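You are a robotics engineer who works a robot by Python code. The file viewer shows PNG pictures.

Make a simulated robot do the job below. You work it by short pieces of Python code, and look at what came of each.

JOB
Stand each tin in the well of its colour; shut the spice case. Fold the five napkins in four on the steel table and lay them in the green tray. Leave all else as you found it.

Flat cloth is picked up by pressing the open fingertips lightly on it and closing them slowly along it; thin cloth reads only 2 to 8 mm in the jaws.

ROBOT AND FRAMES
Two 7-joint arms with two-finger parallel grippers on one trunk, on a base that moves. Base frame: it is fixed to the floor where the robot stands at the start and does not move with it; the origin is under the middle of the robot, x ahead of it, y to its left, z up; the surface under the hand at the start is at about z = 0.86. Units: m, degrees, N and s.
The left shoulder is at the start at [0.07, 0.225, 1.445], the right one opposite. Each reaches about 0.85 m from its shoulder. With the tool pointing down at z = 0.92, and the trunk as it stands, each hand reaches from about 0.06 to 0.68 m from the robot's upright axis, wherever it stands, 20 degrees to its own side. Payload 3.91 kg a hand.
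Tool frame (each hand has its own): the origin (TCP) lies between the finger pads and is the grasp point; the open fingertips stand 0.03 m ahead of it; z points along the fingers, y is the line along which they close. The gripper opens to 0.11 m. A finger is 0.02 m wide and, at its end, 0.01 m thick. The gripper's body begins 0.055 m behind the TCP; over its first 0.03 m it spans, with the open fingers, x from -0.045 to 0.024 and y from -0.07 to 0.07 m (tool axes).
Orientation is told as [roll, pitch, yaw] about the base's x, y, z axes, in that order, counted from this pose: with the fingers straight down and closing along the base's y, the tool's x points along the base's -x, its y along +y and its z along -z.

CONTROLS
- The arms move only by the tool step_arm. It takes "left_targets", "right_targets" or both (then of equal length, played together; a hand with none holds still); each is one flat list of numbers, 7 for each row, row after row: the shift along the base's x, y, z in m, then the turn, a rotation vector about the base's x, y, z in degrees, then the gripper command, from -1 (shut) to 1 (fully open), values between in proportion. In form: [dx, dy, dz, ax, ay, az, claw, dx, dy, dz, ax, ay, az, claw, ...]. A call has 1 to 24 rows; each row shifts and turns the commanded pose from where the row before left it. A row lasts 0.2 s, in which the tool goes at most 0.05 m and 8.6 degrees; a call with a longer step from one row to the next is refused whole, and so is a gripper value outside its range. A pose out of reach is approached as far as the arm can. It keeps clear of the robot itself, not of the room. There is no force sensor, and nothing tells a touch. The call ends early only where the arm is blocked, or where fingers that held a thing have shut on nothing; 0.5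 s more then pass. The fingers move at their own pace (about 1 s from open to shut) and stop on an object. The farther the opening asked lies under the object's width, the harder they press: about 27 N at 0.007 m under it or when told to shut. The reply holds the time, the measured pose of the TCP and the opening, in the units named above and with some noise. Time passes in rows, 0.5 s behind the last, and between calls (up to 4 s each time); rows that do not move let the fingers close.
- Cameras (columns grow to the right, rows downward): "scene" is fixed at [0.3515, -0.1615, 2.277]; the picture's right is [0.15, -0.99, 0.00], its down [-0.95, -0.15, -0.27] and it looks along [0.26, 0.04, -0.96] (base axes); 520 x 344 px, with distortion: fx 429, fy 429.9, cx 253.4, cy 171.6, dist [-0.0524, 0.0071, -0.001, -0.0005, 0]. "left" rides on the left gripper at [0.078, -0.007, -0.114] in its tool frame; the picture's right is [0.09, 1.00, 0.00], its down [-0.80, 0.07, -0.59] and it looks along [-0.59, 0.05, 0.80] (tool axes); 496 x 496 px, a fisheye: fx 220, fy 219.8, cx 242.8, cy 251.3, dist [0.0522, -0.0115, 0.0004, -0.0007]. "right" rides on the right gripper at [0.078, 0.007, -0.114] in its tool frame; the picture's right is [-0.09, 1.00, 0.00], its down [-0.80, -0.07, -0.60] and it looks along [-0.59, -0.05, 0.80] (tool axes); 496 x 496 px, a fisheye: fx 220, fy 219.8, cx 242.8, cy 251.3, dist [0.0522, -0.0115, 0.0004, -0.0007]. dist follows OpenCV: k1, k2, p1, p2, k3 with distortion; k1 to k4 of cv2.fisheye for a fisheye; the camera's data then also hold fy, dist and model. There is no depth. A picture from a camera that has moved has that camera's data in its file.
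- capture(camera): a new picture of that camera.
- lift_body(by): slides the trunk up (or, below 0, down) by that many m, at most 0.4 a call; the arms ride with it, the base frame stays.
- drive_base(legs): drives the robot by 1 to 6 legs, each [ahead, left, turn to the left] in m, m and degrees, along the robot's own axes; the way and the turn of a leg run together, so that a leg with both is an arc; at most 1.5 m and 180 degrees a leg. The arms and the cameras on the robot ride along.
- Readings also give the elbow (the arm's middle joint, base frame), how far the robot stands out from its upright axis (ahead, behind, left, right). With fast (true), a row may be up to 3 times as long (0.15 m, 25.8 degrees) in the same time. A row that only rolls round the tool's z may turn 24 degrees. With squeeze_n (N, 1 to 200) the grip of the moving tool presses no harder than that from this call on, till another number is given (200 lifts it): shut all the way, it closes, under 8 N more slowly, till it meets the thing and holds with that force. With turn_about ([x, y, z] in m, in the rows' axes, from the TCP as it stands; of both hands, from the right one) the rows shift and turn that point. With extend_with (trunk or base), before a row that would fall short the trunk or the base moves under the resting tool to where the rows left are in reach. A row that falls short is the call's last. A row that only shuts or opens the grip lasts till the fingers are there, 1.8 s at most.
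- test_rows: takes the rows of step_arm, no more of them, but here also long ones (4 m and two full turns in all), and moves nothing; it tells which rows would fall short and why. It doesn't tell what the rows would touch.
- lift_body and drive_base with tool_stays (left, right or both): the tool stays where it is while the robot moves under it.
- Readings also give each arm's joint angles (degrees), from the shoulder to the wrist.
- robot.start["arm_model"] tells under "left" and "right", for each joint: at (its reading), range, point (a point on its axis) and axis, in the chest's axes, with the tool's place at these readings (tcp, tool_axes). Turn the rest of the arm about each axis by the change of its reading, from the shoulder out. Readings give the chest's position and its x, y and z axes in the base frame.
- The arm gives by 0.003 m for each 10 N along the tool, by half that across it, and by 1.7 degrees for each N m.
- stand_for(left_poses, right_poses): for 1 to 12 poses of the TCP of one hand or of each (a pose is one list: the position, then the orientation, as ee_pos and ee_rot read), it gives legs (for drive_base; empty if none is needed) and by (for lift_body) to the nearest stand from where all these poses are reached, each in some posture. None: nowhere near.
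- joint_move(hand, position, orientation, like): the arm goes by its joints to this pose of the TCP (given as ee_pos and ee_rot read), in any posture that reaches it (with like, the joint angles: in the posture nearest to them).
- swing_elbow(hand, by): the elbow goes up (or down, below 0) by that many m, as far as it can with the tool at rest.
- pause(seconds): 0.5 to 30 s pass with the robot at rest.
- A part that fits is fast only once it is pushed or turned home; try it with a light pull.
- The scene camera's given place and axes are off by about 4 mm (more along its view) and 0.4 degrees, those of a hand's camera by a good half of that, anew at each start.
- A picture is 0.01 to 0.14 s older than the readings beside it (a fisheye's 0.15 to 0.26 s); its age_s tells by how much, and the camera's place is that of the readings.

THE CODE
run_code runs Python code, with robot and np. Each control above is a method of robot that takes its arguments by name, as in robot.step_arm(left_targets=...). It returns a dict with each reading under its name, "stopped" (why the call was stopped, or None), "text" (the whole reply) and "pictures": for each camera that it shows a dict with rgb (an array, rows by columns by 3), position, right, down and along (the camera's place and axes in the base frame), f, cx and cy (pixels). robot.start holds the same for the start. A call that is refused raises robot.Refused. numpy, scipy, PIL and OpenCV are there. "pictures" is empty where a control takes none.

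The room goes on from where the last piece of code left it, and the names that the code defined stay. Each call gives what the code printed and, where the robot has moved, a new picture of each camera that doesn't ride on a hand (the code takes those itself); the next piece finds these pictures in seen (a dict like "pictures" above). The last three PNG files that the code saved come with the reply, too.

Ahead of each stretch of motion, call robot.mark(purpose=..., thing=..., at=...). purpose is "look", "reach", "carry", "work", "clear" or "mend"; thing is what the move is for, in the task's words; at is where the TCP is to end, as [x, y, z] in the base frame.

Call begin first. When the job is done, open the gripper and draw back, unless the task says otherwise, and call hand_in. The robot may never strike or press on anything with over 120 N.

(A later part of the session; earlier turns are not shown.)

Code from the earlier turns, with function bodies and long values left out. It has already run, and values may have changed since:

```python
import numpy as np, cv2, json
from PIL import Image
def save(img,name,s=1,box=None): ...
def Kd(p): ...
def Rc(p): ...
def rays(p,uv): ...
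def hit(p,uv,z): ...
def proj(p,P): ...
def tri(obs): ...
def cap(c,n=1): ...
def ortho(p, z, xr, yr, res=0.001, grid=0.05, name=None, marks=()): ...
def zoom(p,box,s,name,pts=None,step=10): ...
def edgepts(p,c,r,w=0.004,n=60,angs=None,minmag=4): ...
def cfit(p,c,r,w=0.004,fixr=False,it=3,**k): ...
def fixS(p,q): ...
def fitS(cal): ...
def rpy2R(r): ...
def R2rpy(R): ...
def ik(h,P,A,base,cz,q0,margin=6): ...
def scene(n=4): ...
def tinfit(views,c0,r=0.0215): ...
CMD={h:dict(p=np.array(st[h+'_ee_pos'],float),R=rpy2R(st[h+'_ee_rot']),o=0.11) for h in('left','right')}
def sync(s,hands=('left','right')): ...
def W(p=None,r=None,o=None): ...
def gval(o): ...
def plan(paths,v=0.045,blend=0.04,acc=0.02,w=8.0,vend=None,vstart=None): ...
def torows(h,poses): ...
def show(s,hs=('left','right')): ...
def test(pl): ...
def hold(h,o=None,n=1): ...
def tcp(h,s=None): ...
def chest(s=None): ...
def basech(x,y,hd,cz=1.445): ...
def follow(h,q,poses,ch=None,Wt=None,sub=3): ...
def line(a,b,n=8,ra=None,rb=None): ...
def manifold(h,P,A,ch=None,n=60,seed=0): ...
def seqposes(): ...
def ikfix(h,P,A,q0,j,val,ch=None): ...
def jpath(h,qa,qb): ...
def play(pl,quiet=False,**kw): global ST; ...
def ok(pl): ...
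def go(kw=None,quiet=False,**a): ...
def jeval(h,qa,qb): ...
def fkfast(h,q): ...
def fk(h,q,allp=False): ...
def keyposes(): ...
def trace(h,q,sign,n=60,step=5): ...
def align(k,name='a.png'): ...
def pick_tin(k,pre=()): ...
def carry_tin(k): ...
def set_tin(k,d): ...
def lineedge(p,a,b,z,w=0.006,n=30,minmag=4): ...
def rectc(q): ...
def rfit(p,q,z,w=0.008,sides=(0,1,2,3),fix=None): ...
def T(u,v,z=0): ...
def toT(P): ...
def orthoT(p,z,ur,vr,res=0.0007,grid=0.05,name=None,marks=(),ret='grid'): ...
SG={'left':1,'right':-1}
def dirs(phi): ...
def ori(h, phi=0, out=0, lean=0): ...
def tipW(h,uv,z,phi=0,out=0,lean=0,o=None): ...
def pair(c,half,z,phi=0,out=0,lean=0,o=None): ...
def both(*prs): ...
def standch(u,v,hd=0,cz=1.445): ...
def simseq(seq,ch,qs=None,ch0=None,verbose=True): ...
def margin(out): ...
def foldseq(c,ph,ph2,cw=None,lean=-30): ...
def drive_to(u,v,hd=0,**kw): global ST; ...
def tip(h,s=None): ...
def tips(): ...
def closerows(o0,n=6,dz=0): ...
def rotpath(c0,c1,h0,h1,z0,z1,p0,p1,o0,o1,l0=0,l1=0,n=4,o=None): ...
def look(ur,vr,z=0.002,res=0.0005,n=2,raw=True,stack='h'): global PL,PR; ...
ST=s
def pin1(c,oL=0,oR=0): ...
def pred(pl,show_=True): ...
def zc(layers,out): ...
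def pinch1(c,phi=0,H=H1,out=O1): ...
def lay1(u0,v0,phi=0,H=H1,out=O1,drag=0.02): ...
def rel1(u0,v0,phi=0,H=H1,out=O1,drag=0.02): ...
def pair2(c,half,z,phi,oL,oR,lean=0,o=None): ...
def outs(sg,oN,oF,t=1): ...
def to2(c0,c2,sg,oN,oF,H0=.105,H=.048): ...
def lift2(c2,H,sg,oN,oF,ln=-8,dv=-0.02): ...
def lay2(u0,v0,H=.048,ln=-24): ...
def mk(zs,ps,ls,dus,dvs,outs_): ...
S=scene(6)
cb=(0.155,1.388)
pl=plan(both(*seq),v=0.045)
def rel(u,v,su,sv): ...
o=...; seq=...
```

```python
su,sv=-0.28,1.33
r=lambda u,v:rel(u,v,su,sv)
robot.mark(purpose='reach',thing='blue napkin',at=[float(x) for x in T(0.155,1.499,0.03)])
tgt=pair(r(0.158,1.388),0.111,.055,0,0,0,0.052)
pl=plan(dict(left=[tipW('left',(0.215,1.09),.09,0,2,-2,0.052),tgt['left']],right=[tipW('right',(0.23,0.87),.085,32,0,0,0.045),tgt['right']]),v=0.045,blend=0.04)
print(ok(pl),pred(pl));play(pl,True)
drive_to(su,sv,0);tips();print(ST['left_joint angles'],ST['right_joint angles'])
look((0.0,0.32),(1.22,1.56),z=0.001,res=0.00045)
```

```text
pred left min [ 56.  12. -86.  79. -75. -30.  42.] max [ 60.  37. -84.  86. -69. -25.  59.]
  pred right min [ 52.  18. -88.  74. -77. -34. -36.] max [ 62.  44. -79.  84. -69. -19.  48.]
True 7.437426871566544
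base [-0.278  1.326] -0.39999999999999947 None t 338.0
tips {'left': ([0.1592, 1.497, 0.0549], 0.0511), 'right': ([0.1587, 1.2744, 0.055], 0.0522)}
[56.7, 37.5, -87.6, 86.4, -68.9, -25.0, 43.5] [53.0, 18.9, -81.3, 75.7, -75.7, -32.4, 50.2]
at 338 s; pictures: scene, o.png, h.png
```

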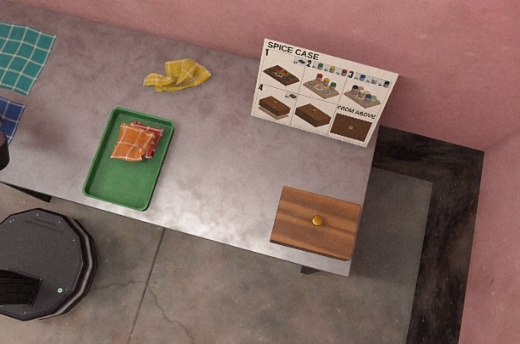

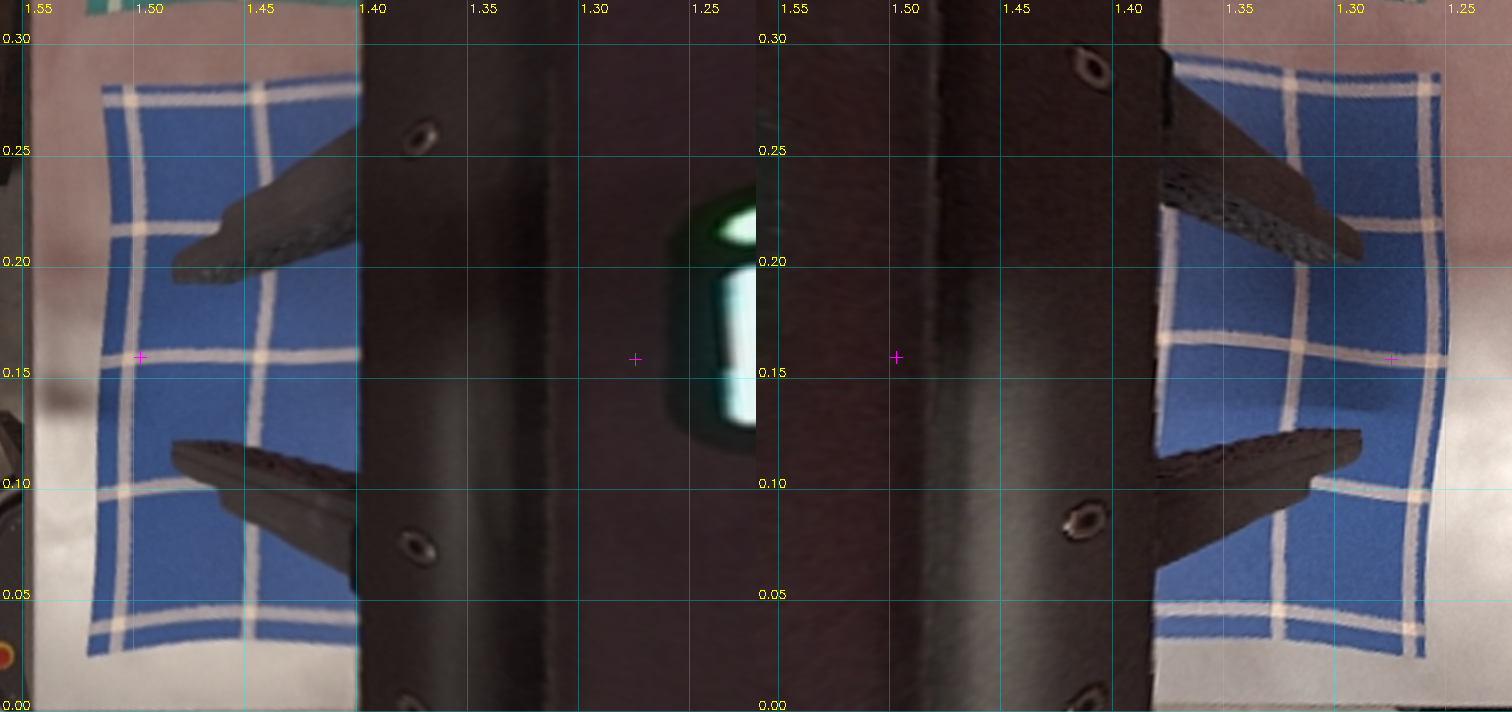

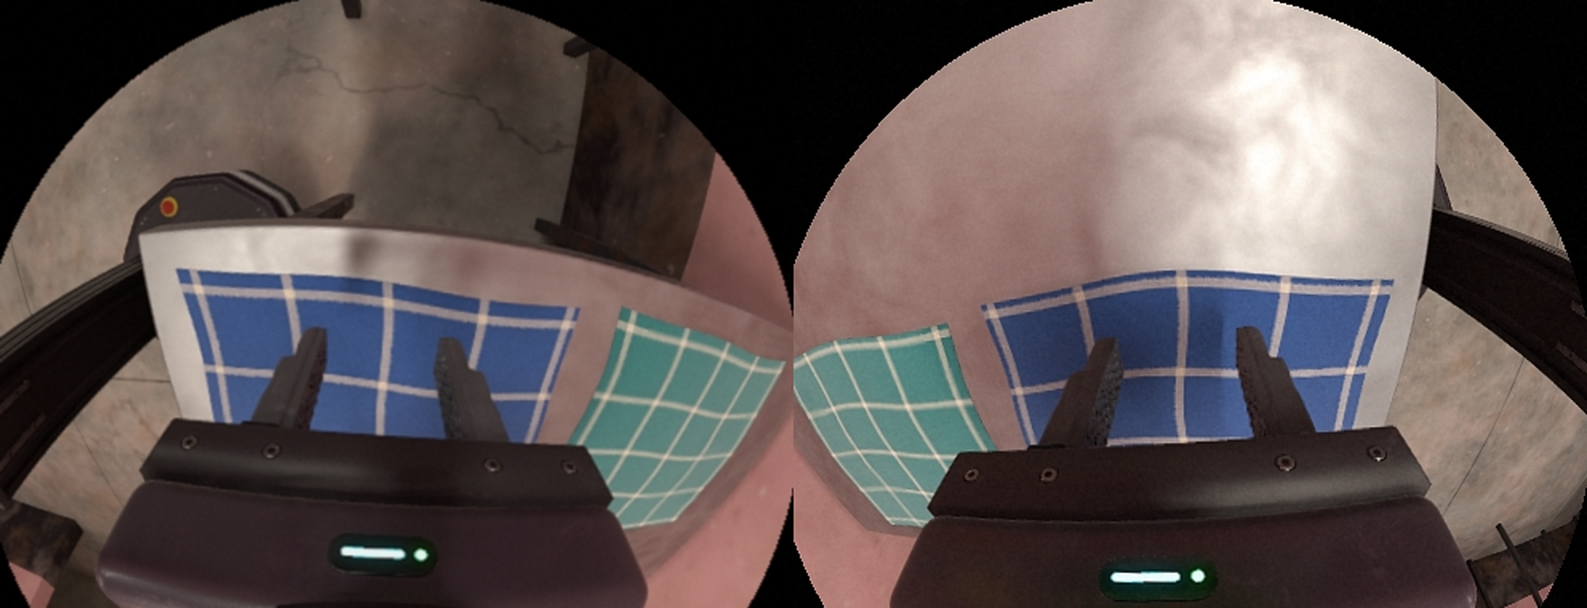

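```python
S=scene(6);orthoT(S,0.015,(0.0,0.66),(0.6,0.95),0.0006,name='s.png')
s=robot.swing_elbow(hand='right',by=0.04);ST=s;print(ST['right_joint angles'])
cb=np.array([0.155,1.382]);Hh=0.112;ph=-0.8
go(**both(pair(cb,Hh,.015,ph,0,0,0.05),pair(cb,Hh,-0.0015,ph,0,0,0.05)),v=0.02,blend=0.005,quiet=True);tips()
play(closerows(0.05,6),True,squeeze_n=25);tips()
look((0.0,0.32),(1.22,1.56),z=0.001,res=0.00045)
```

```text
[63.2, 18.5, -97.1, 77.8, -68.9, -21.6, 57.2]
tips {'left': ([0.1568, 1.4925, 0.0015], 0.0473), 'right': ([0.1538, 1.2695, 0.0014], 0.0475)}
tips {'left': ([0.1574, 1.4925, 0.0015], 0.0043), 'right': ([0.1537, 1.2695, 0.0016], 0.0063)}
at 349 s; pictures: scene, s.png, o.png, h.png
```

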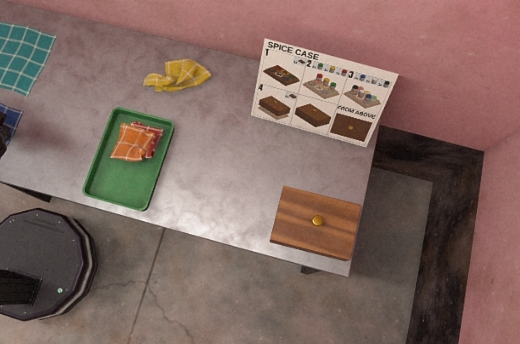

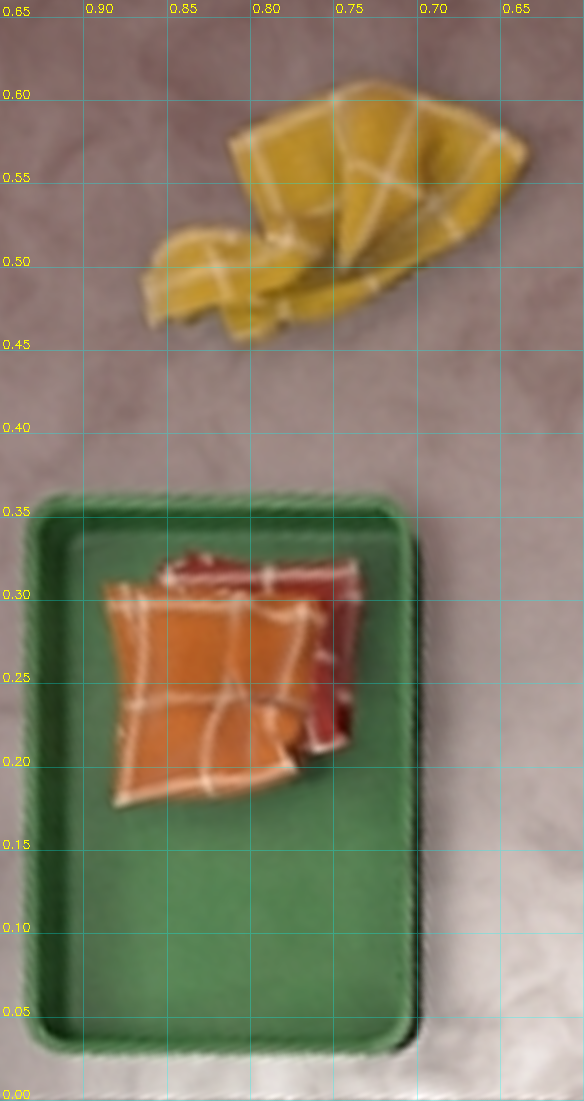

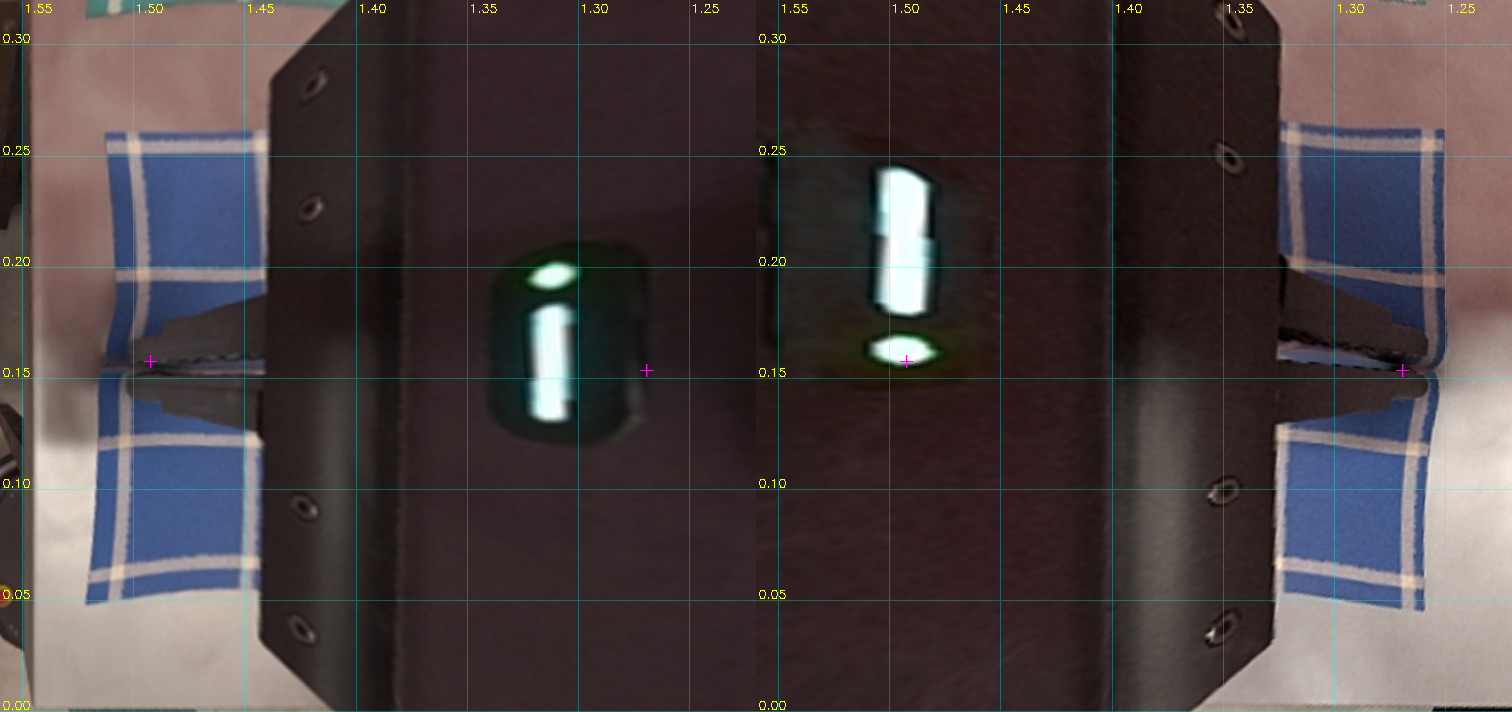

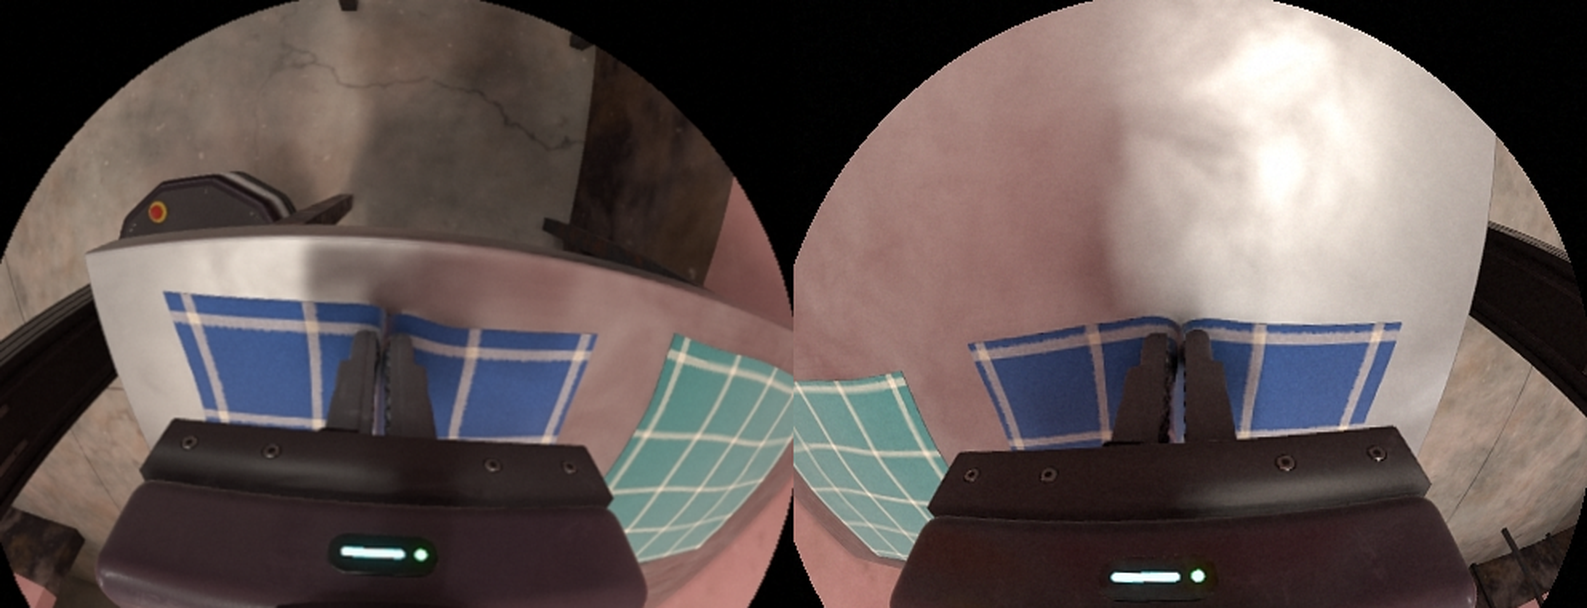

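```python
robot.mark(purpose='work',thing='blue napkin (first fold)',at=[float(x) for x in T(0.132,1.197,0.04)])
Hh=0.113
pl=plan(both(pair(cb,0.112,.004,ph,0,0),pair(cb+[0.002,0],Hh,.07,ph,0,0),pair(cb+[0.02,0],Hh,.115,-0.4,0,0),pair(cb+[0.06,0],Hh,.135,0,0,0)),v=0.028,blend=0.02,vstart=0.002,acc=0.008)
print(ok(pl),pred(pl));play(pl,True);tips();print(ST['left_joint angles'],ST['right_joint angles'])
PL=cap('left',2);PR=cap('right',2)
a=zoom(PL,(190,135,300,245),7,None);b=zoom(PR,(190,135,300,245),7,None)
Image.fromarray(np.hstack([a,b])).save('z.png')
```

```text
pred left min [ 53.  33. -90.  76. -80. -25.  36.] max [ 66.  38. -82.  88. -61. -19.  46.]
  pred right min [  59.   16. -101.   69.  -77.  -21.   52.] max [ 72.  20. -93.  81. -61. -14.  60.]
True 3.8888238587149715
tips {'left': ([0.2154, 1.4939, 0.1353], 0.002), 'right': ([0.2157, 1.2686, 0.1355], 0.002)}
[73.9, 34.9, -94.8, 84.9, -74.7, -12.2, 49.0] [77.5, 17.6, -100.6, 77.4, -73.2, -8.7, 59.7]
at 352 s; pictures: scene, z.png
```

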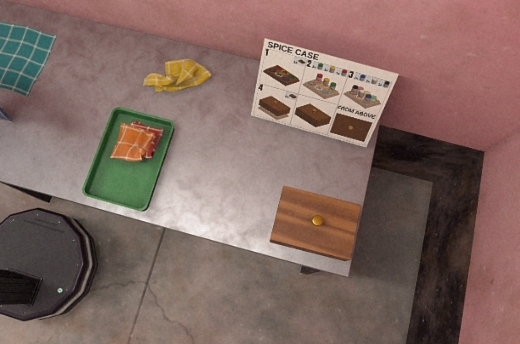

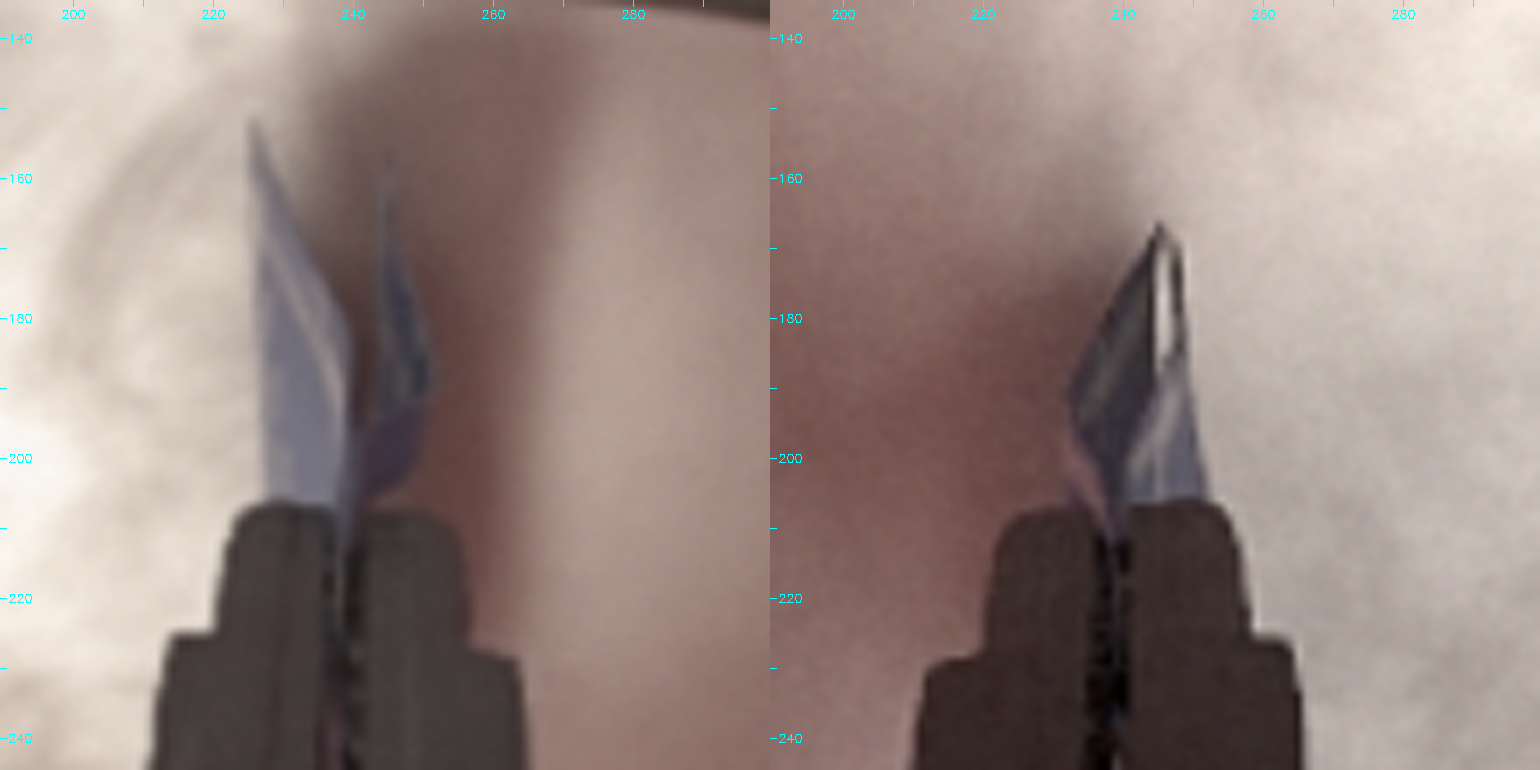

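```python
def seq_side(su,sv,uc=0.186,ut=0.112,Hh=0.046,ou=10,ln=30,ph=-90):
    c2=np.array([uc,1.087])
    s=[pair((uc+0.12,1.087),.113,.116,0,0,-2),pair((uc+0.05,1.087),.113,.093,0,0,-14),pair((uc-0.054,1.087),.113,.015,0,0,-34),pair((uc-0.086,1.087),.105,.055,0,0,-22)]
    s+=to2((uc-0.086,1.087),c2,-1,ou,ou)
    s+=[pair(c2,Hh,0.003,ph,ou,0),pair(c2+[0,0.02],Hh,0.08,ph,ou,0),pair(c2+[0,0.08],Hh,0.125,ph,ou,4),pair(c2+[0,0.0],Hh,0.092,ph,ou,14),pair(c2+[0,-0.085],Hh,0.02,ph,ou,ln),
        pair((0.5*(uc+ut),0.99),Hh,0.13,ph,ou,12),pair((ut,0.92),Hh,0.12,ph,ou,14),pair((ut,0.85),Hh,0.098,ph,ou,20),pair((ut,0.77),Hh,0.024,ph,ou,ln+3),pair((ut,0.745),Hh,0.05,ph,ou,ln+3)]
    return s
for su,sv in((-0.2265,1.015),(-0.29,1.015)):
    print(su,sv);o=simseq(seq_side(su,sv),standch(su,sv));print(margin(o).round(0))
```

```text
-0.2265 1.015
[[   73.    32.   -96.    72.   -69.   -10.    40.    76.     9.  -103.    60.   -69.    -6.    52.]
 [   66.    46.  -100.    99.   -55.   -30.    46.    72.    19.  -107.    88.   -61.   -29.    66.]
 [   55.    48.  -131.   107.    18.   -55.    11.    61.    14.  -129.    97.   -33.   -65.    69.]
 [   52.    56.  -111.   118.   -22.   -56.    30.    54.    22.  -107.   105.   -59.   -61.    73.]
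 [   61.    53.  -105.   102.   -40.   -15.    15.    49.    28.  -102.   106.   -49.   -53.    80.]
 [   68.    31.  -107.    79.   -59.    -1.     3.    42.    23.   -88.    99.   -59.   -50.   101.]
 [   71.    18.  -112.    67.   -61.     5.   -16.    37.    13.   -81.    89.   -66.   -57.   122.]
 [   74.     8.  -119.    59.   -61.     9.   -35.    34.     4.   -73.    75.   -69.   -64.   137.]
 [   69.     4.  -121.    51.   -58.    10.   -37.    35.     4.   -79.    70.   -57.   -59.   131.]
 [   78.    15.  -117.    70.   -64.     8.   -33.    33.    -2.   -65.    75.   -82.   -70.   145.]
 [   85.    23.  -117.    79.   -70.     7.   -33.    35.   -11.   -61.    70.   -87.   -71.   150.]
 [   79.    -2.  -120.    57.   -76.     9.   -28.    29.    14.   -63.    93.   -66.   -58.   132.]
 [   78.   -37.  -178.    43.   -51.    35.   -12.    22.    38.   -68.    95.   -33.   -26.   108.]
 [   92.   -17.  -135.    66.   -61.    29.    -5.    29.    31.   -61.   114.   -80.   -54.   148.]
 [   87.   -31.  -137.    53.   -65.    34.    -2.    18.    51.   -59.   126.   -62.   -48.   133.]
 [   55.   -51.  -206.     9.   -35.    81.    24.    10.    69.   -56.   125.   -39.   -29.   114.]
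 [  -62.    23.  -348.  -153.   152.   167.   194.     2.    73.   -58.   102.   -23.     4.    98.]
 [ 1154.  2141.  -779. -1549.  1871.   602.    84.     2.    79.   -57.   105.   -22.     8.   101.]]
[  -33. -1569.    22. -1787.  -629.   -26.     7.    40.    14.    -3.    21.    18.]
-0.29 1.015
[[   74.    20.   -98.    48.   -69.    -3.    29.    75.    -6.  -107.    29.   -68.     5.    38.]
 [   68.    39.   -98.    85.   -56.   -24.    40.    71.    15.  -102.    74.   -60.   -24.    56.]
 [   56.    47.  -121.   101.     3.   -50.    19.    62.    17.  -123.    91.   -28.   -58.    57.]
 [   55.    52.  -105.   110.   -33.   -49.    36.    57.    22.  -104.    97.   -55.   -54.    64.]
 [   64.    46.  -103.    90.   -43.    -8.    14.    51.    27.   -97.    98.   -50.   -46.    75.]
 [   71.    22.  -109.    61.   -60.     8.    -3.    46.    20.   -85.    89.   -59.   -43.    96.]
 [   72.     6.  -118.    44.   -61.    18.   -24.    42.    11.   -80.    79.   -64.   -51.   116.]
 [   72.    -6.  -130.    31.   -60.    27.   -42.    41.     1.   -73.    64.   -64.   -56.   130.]
 [   63.   -14.  -144.    14.   -53.    40.   -39.    41.    -1.   -77.    58.   -55.   -52.   124.]
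 [   70.     5.   -99.    39.   -76.     1.   -55.    42.    -3.   -67.    64.   -74.   -61.   135.]
 [   74.    16.   -97.    52.   -82.    -2.   -52.    45.   -11.   -63.    60.   -77.   -62.   138.]
 [   73.   -18.  -136.    22.   -76.    28.   -43.    37.    12.   -64.    82.   -64.   -50.   128.]
 [ -373.  -533.  1245.   621.   -56.  -469. -1961.    27.    32.   -64.    84.   -40.   -22.   107.]
 [ -471.  -513.  1190.   721.   -86.  -395. -1861.    35.    29.   -60.   104.   -78.   -47.   142.]
 [ -472.  -505.  1221.   712.   -65.  -427. -1877.    26.    46.   -57.   116.   -67.   -42.   133.]
 [ -489.  -498.  1226.   725.     4.  -449. -1932.    17.    62.   -53.   115.   -49.   -26.   116.]
 [ 1179.  -798.   851.   798.  -769. -1032. -1742.     9.    65.   -54.    94.   -34.     5.    97.]
 [ 1337. -1005.  1568.   578.   110. -1015. -1804.     9.    71.   -52.    97.   -35.     8.    99.]]
[ -987.    -6.  -658.  -685.     6. -1793.     7.     9.    24.     6.    27.    26.]
at 352 s; pictures: none, as the robot has not moved
```

```python
drive_to(-0.2265,1.02,0);tips()
vl=1.087
pl=plan(both(pair((0.305,vl),Hh,.132,0,0,0),pair((0.30,vl),Hh,.115,0,0,-2),pair((0.235,vl),Hh,.093,0,0,-14),pair((0.18,vl),Hh,.055,0,0,-26),pair((0.132,vl),Hh,.015,0,0,-34)),v=0.022,blend=0.02)
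print(ok(pl),pred(pl))
play(pl,True);tips()
look((0.05,0.35),(0.9,1.27),z=0.003)
```

```text
base [-0.231  1.025] -0.20000000000000018 None t 355.1
tips {'left': ([0.2667, 1.1873, 0.135], 0.002), 'right': ([0.2673, 0.9619, 0.1349], 0.002)}
  pred left min [  57.   31. -134.   74.  -74.  -57.   14.] max [ 75.  51. -95. 110.  18.  -9.  47.]
  pred right min [  63.   11. -130.   64.  -73.  -66.   53.] max [  78.   21. -101.  100.  -32.   -5.   70.]
True 10.053464658774146
tips {'left': ([0.1311, 1.2013, 0.0147], 0.002), 'right': ([0.131, 0.9751, 0.0154], 0.002)}
at 360 s; pictures: scene, o.png, h.png
```

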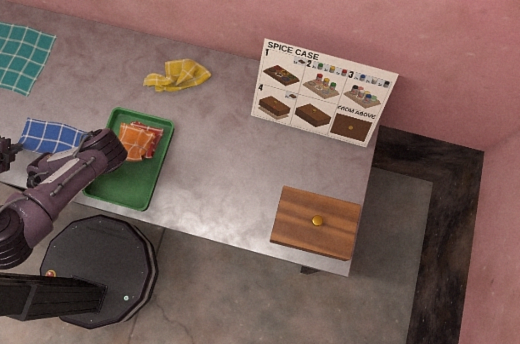

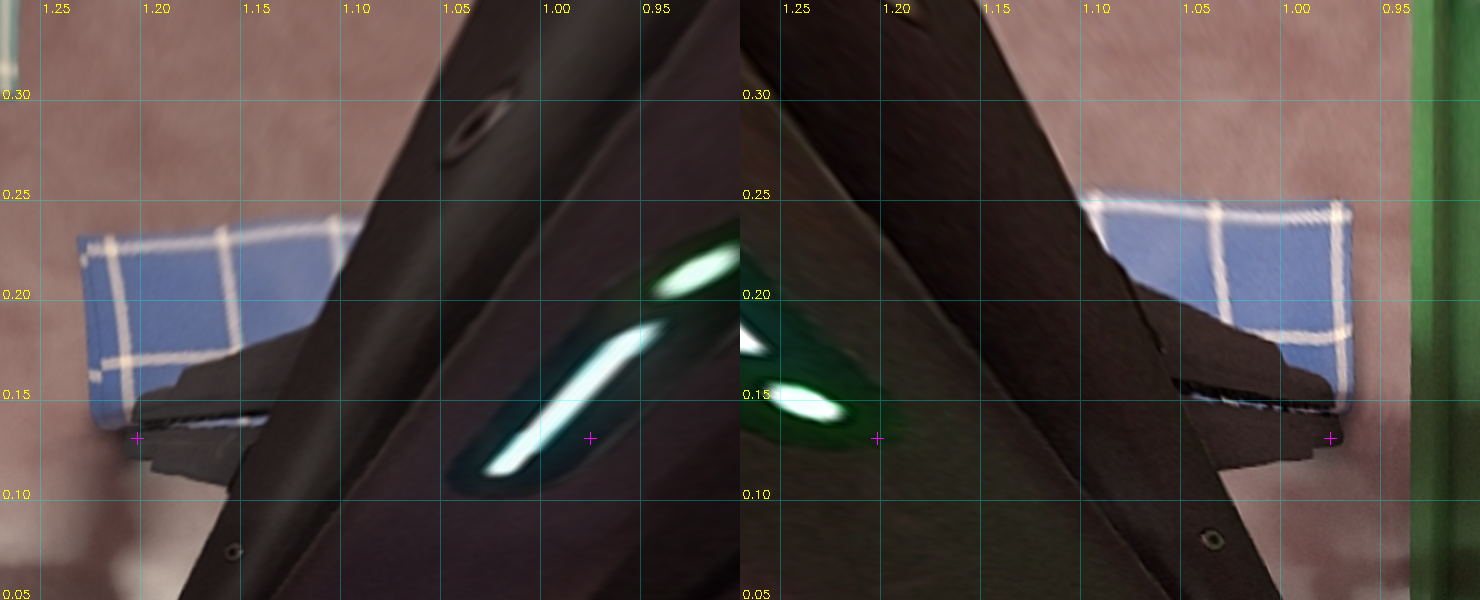

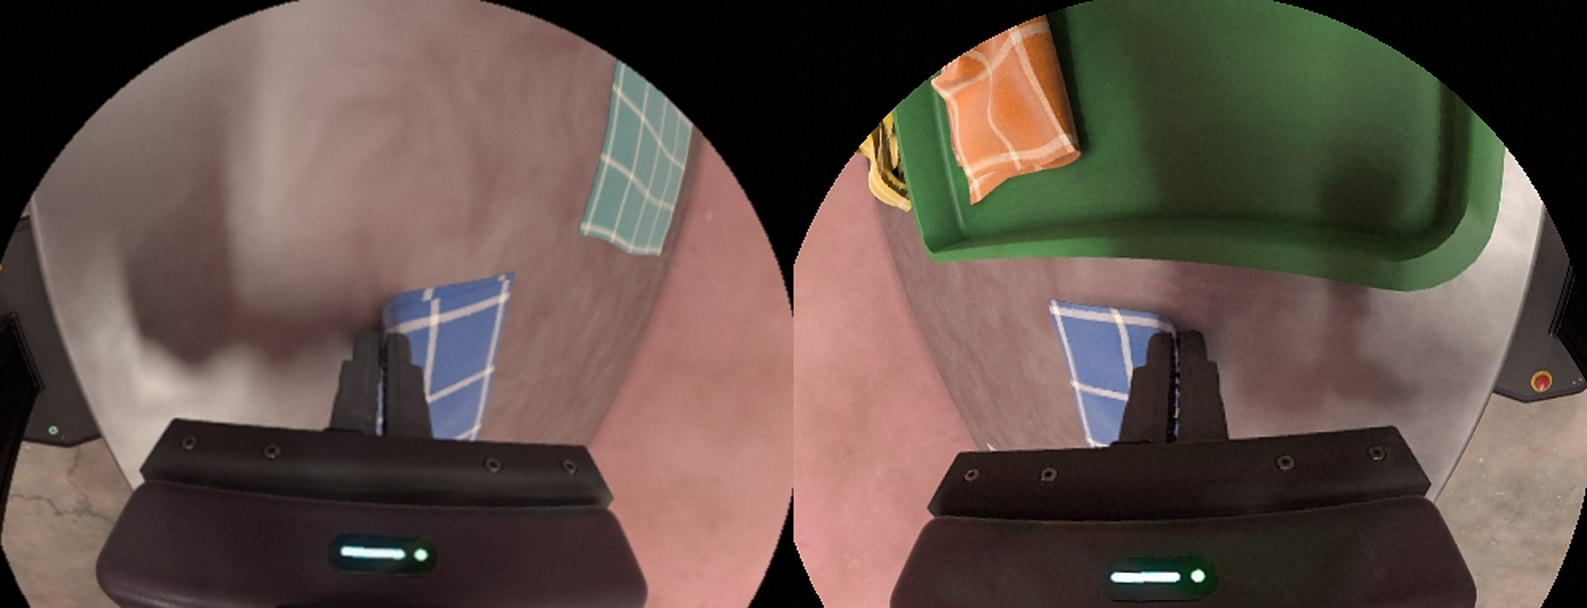

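```python
robot.mark(purpose='clear',thing='blue napkin',at=[float(x) for x in T(0.09,vl+0.105,0.08)])
play({h:hold(h,0.024,1) for h in SG},True)
c2=np.array([0.182,1.09])
def to2b(c0,c2,ou=10,H0=.105,H=.047,o=0.06):
    return [pair(np.array(c0)+(c2-np.array(c0))*t,H0+(H-H0)*t,.055-.015*t,-90*t,ou*min(1,1.4*t),-22*max(0,1-2*t),o) for t in(.25,.5,.75,1)]
pl=plan(both(pair((0.097,vl),Hh,.019,0,0,-34),pair((0.10,vl),.105,.055,0,0,-22,0.05),*to2b((0.10,vl),c2)),v=0.04,blend=0.02)
good=ok(pl);print(good,pred(pl))
if good:
    robot.mark(purpose='reach',thing='blue napkin (second fold)',at=[float(x) for x in T(c2[0]+0.048,c2[1],0.03)])
    play(pl,True);tips();print(ST['left_joint angles'],ST['right_joint angles'])
    look((0.08,0.30),(0.93,1.25),z=0.003,res=0.0004)
```

```text
pred left min [  51.    9. -134.   59.  -66.  -60.  -37.] max [  71.   55. -100.  118.   22.    3.   30.]
  pred right min [  32.    4. -130.   77.  -75.  -68.   69.] max [ 62.  24. -69. 106. -32. -51. 135.]
True 9.350808654252702
tips {'left': ([0.2289, 1.0909, 0.0403], 0.0608), 'right': ([0.1339, 1.0911, 0.0402], 0.0608)}
[66.0, 11.7, -101.2, 59.6, -71.0, -4.9, -41.4] [33.1, 4.4, -71.7, 78.1, -71.2, -65.7, 139.5]
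at 365 s; pictures: scene, o.png, h.png
```

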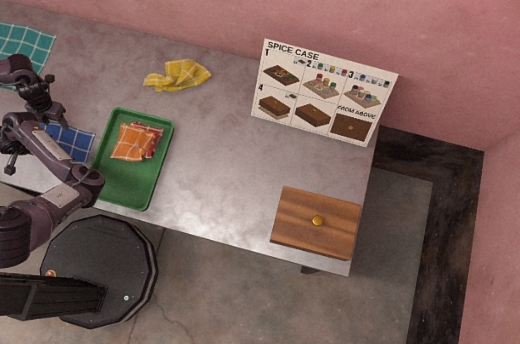

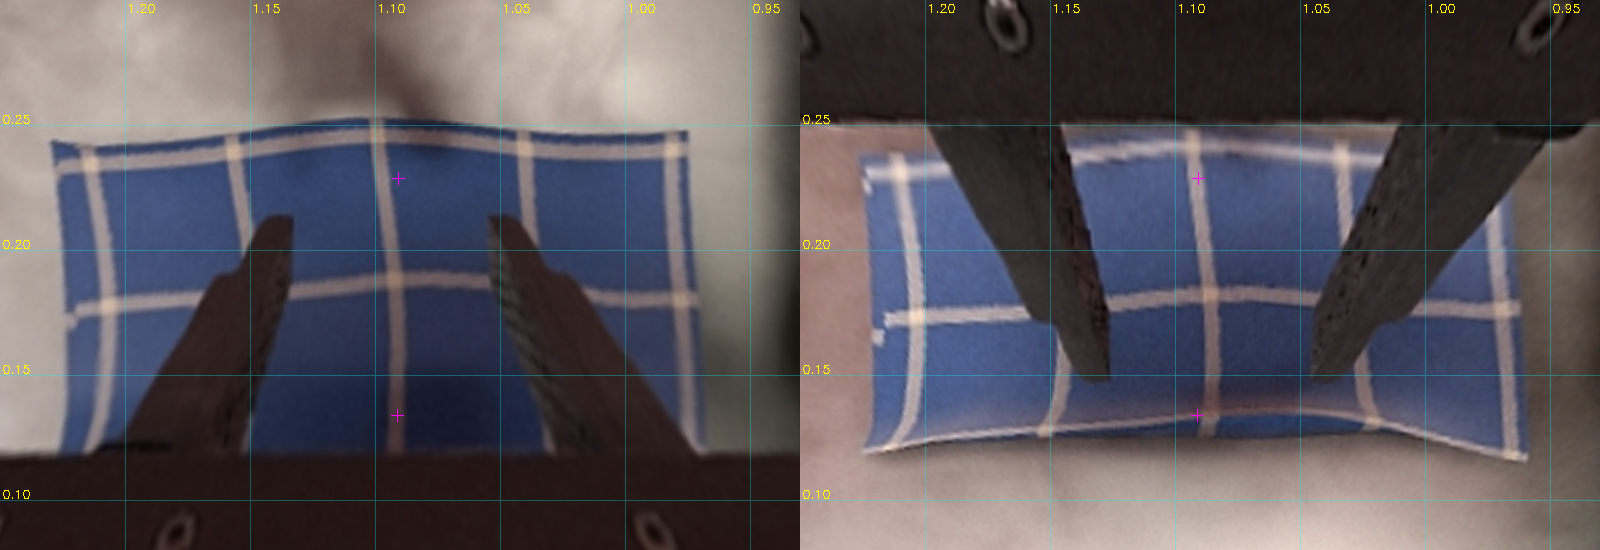

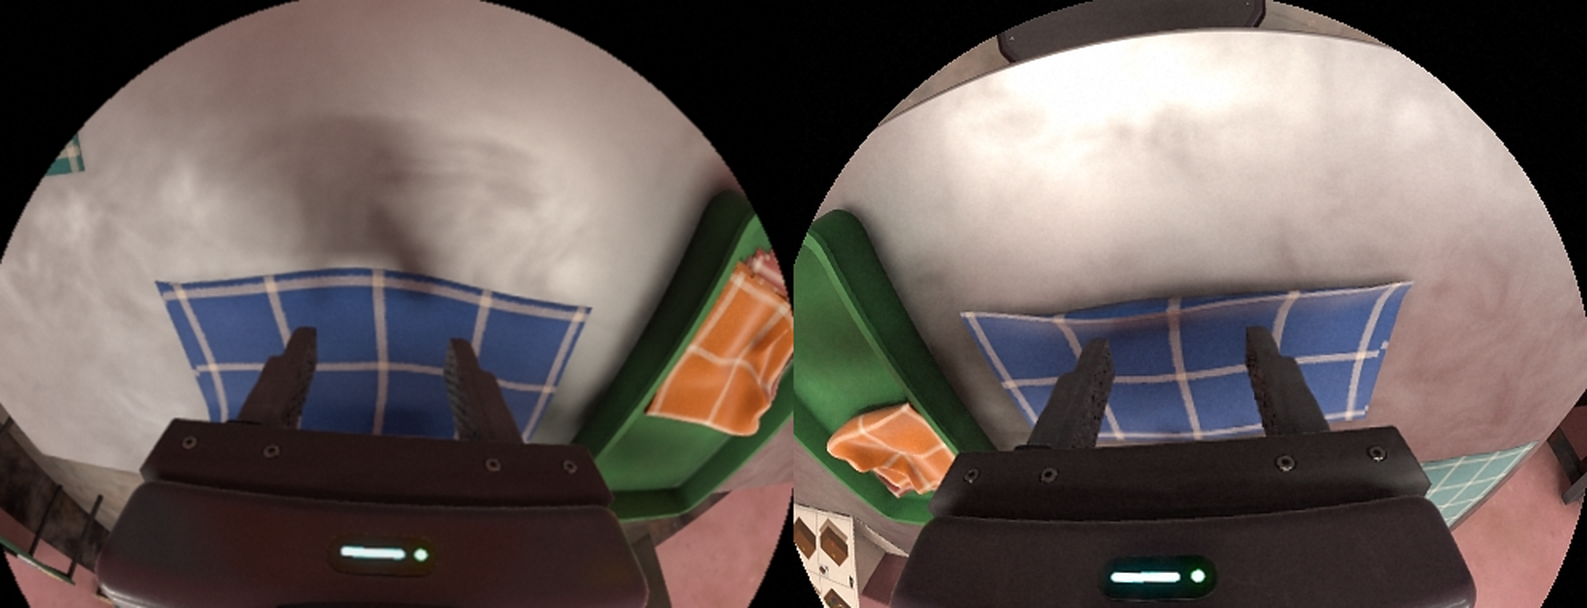

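```python
c2=np.array([0.1825,1.0955]);ph=-88;Hh=0.0455
pl=plan(both(pair(c2,Hh,.018,ph,10,0,0.054),pair(c2,Hh,zc(2,10)-0.0038,ph,10,0,0.054)),v=0.014,blend=0.004)
print(ok(pl),pred(pl))
play(pl,True);tips()
p2={h:[(CMD[h]['p'],CMD[h]['R'],o) for o in (0.049,0.044,0.039)] for h in SG}
play(p2,True,squeeze_n=25);tips()
look((0.08,0.30),(0.93,1.25),z=0.003,res=0.0004)
```

```text
pred left min [  62.    8. -103.   50.  -70.   -4.  -45.] max [  65.   11. -102.   56.  -66.   -3.  -43.]
  pred right min [ 34.   4. -79.  71. -67. -63. 129.] max [ 35.   5. -74.  76. -57. -59. 136.]
True 14.345992061125173
tips {'left': ([0.2283, 1.0971, 0.0036], 0.0549), 'right': ([0.1366, 1.095, 0.0034], 0.0545)}
tips {'left': ([0.2284, 1.0971, 0.0035], 0.0378), 'right': ([0.1367, 1.0959, 0.0035], 0.0371)}
at 369 s; pictures: scene, o.png, h.png
```

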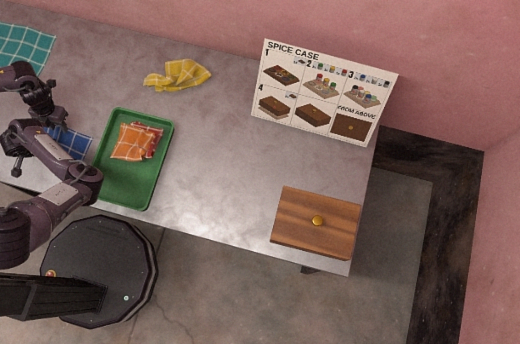

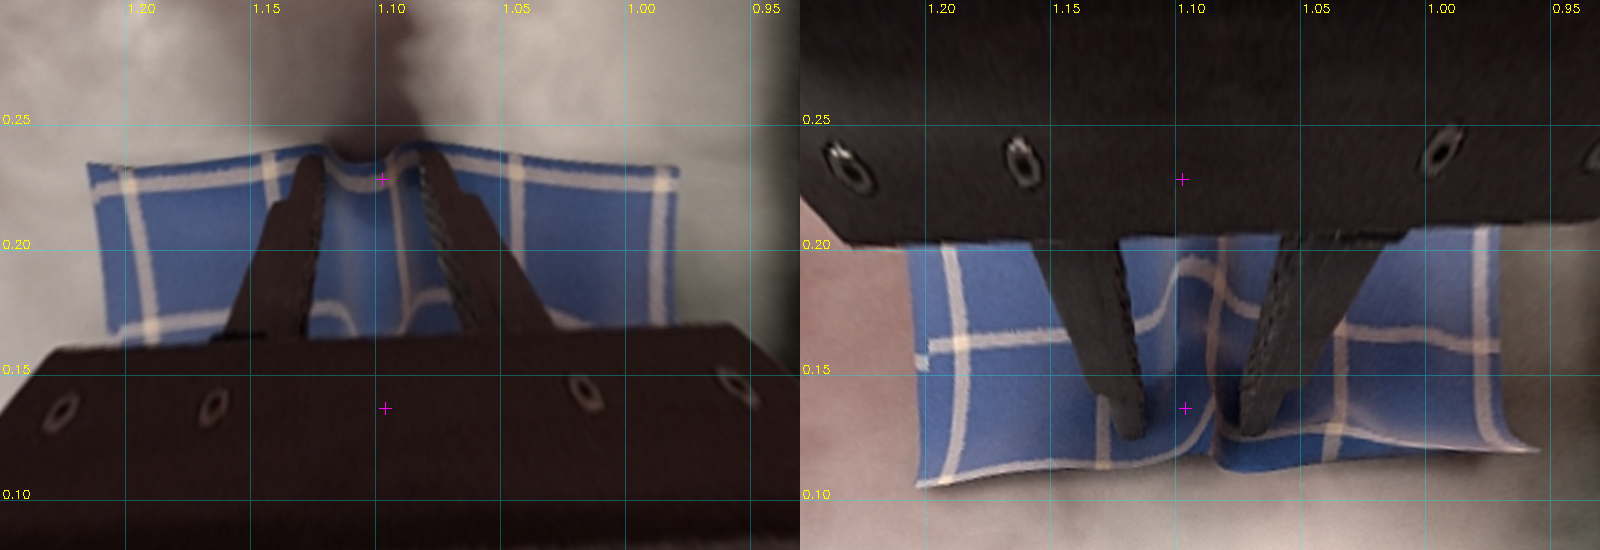

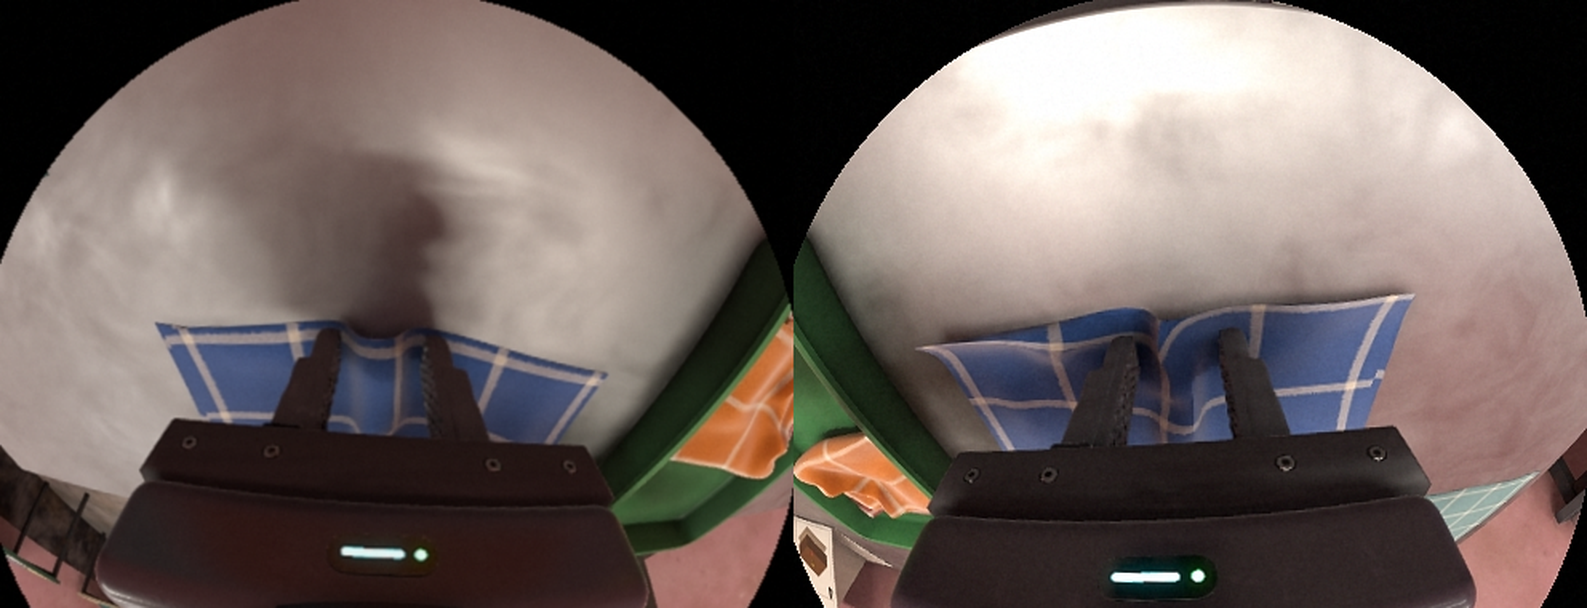

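```python
play(closerows(0.039,3),True,squeeze_n=25);tips()
look((0.08,0.30),(0.93,1.25),z=0.003,res=0.0004)
```

```text
tips {'left': ([0.2282, 1.0973, 0.0034], 0.0126), 'right': ([0.1372, 1.095, 0.0034], 0.0027)}
at 372 s; pictures: scene, o.png, h.png
```

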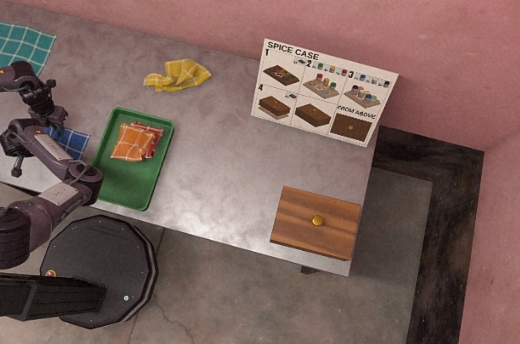

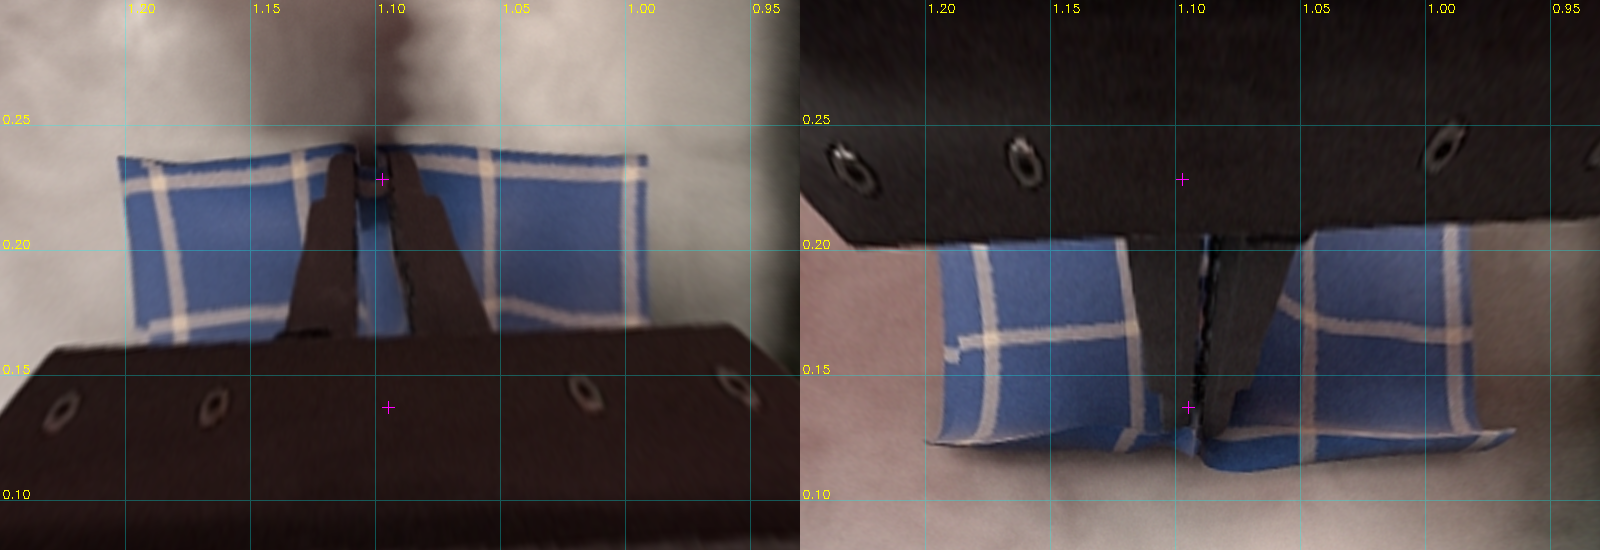

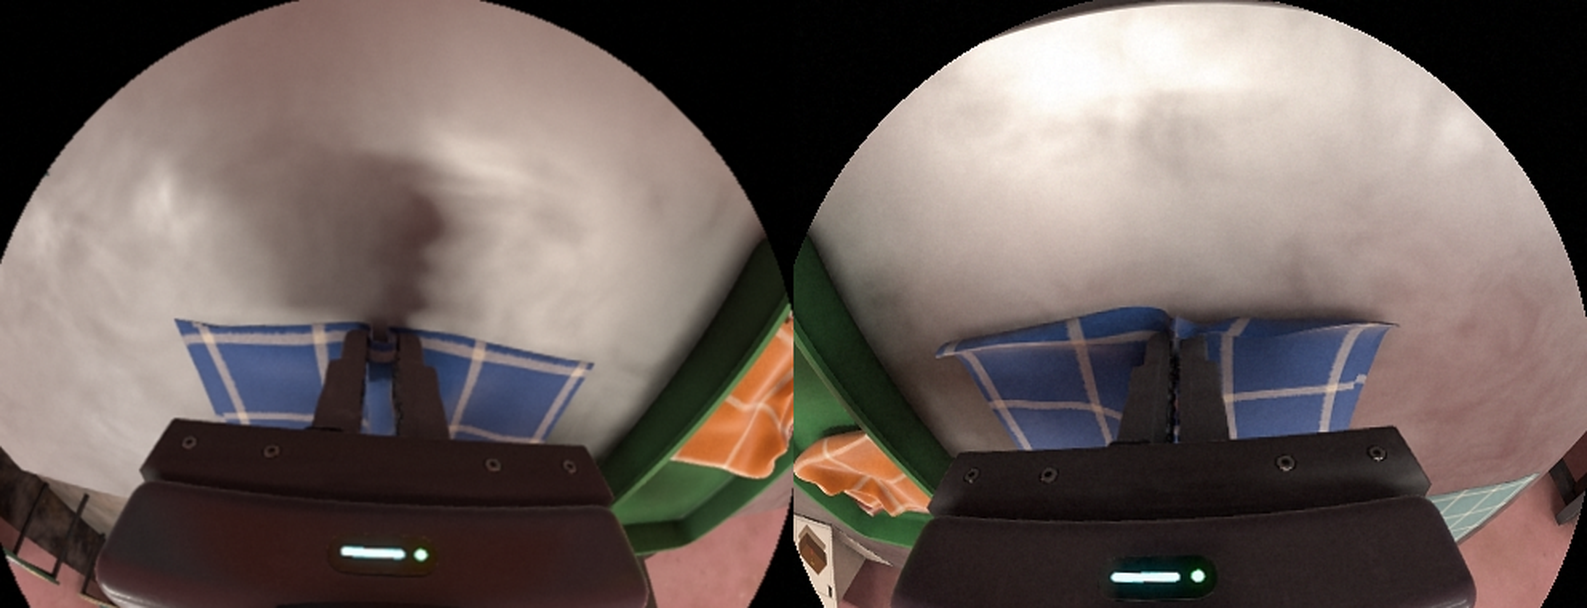

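```python
PL=cap('left',8);PR=cap('right',4)
def br(im,g=0.6): return (255*(im/255.)**g).astype(np.uint8)
a=br(zoom(PL,(210,190,270,255),13,None));b=br(zoom(PR,(210,180,270,245),13,None))
Image.fromarray(np.hstack([a,b])).save('z.png');tips()
```

```text
tips {'left': ([0.2282, 1.0973, 0.0034], 0.0126), 'right': ([0.1372, 1.095, 0.0034], 0.0027)}
at 372 s; pictures: z.png
```

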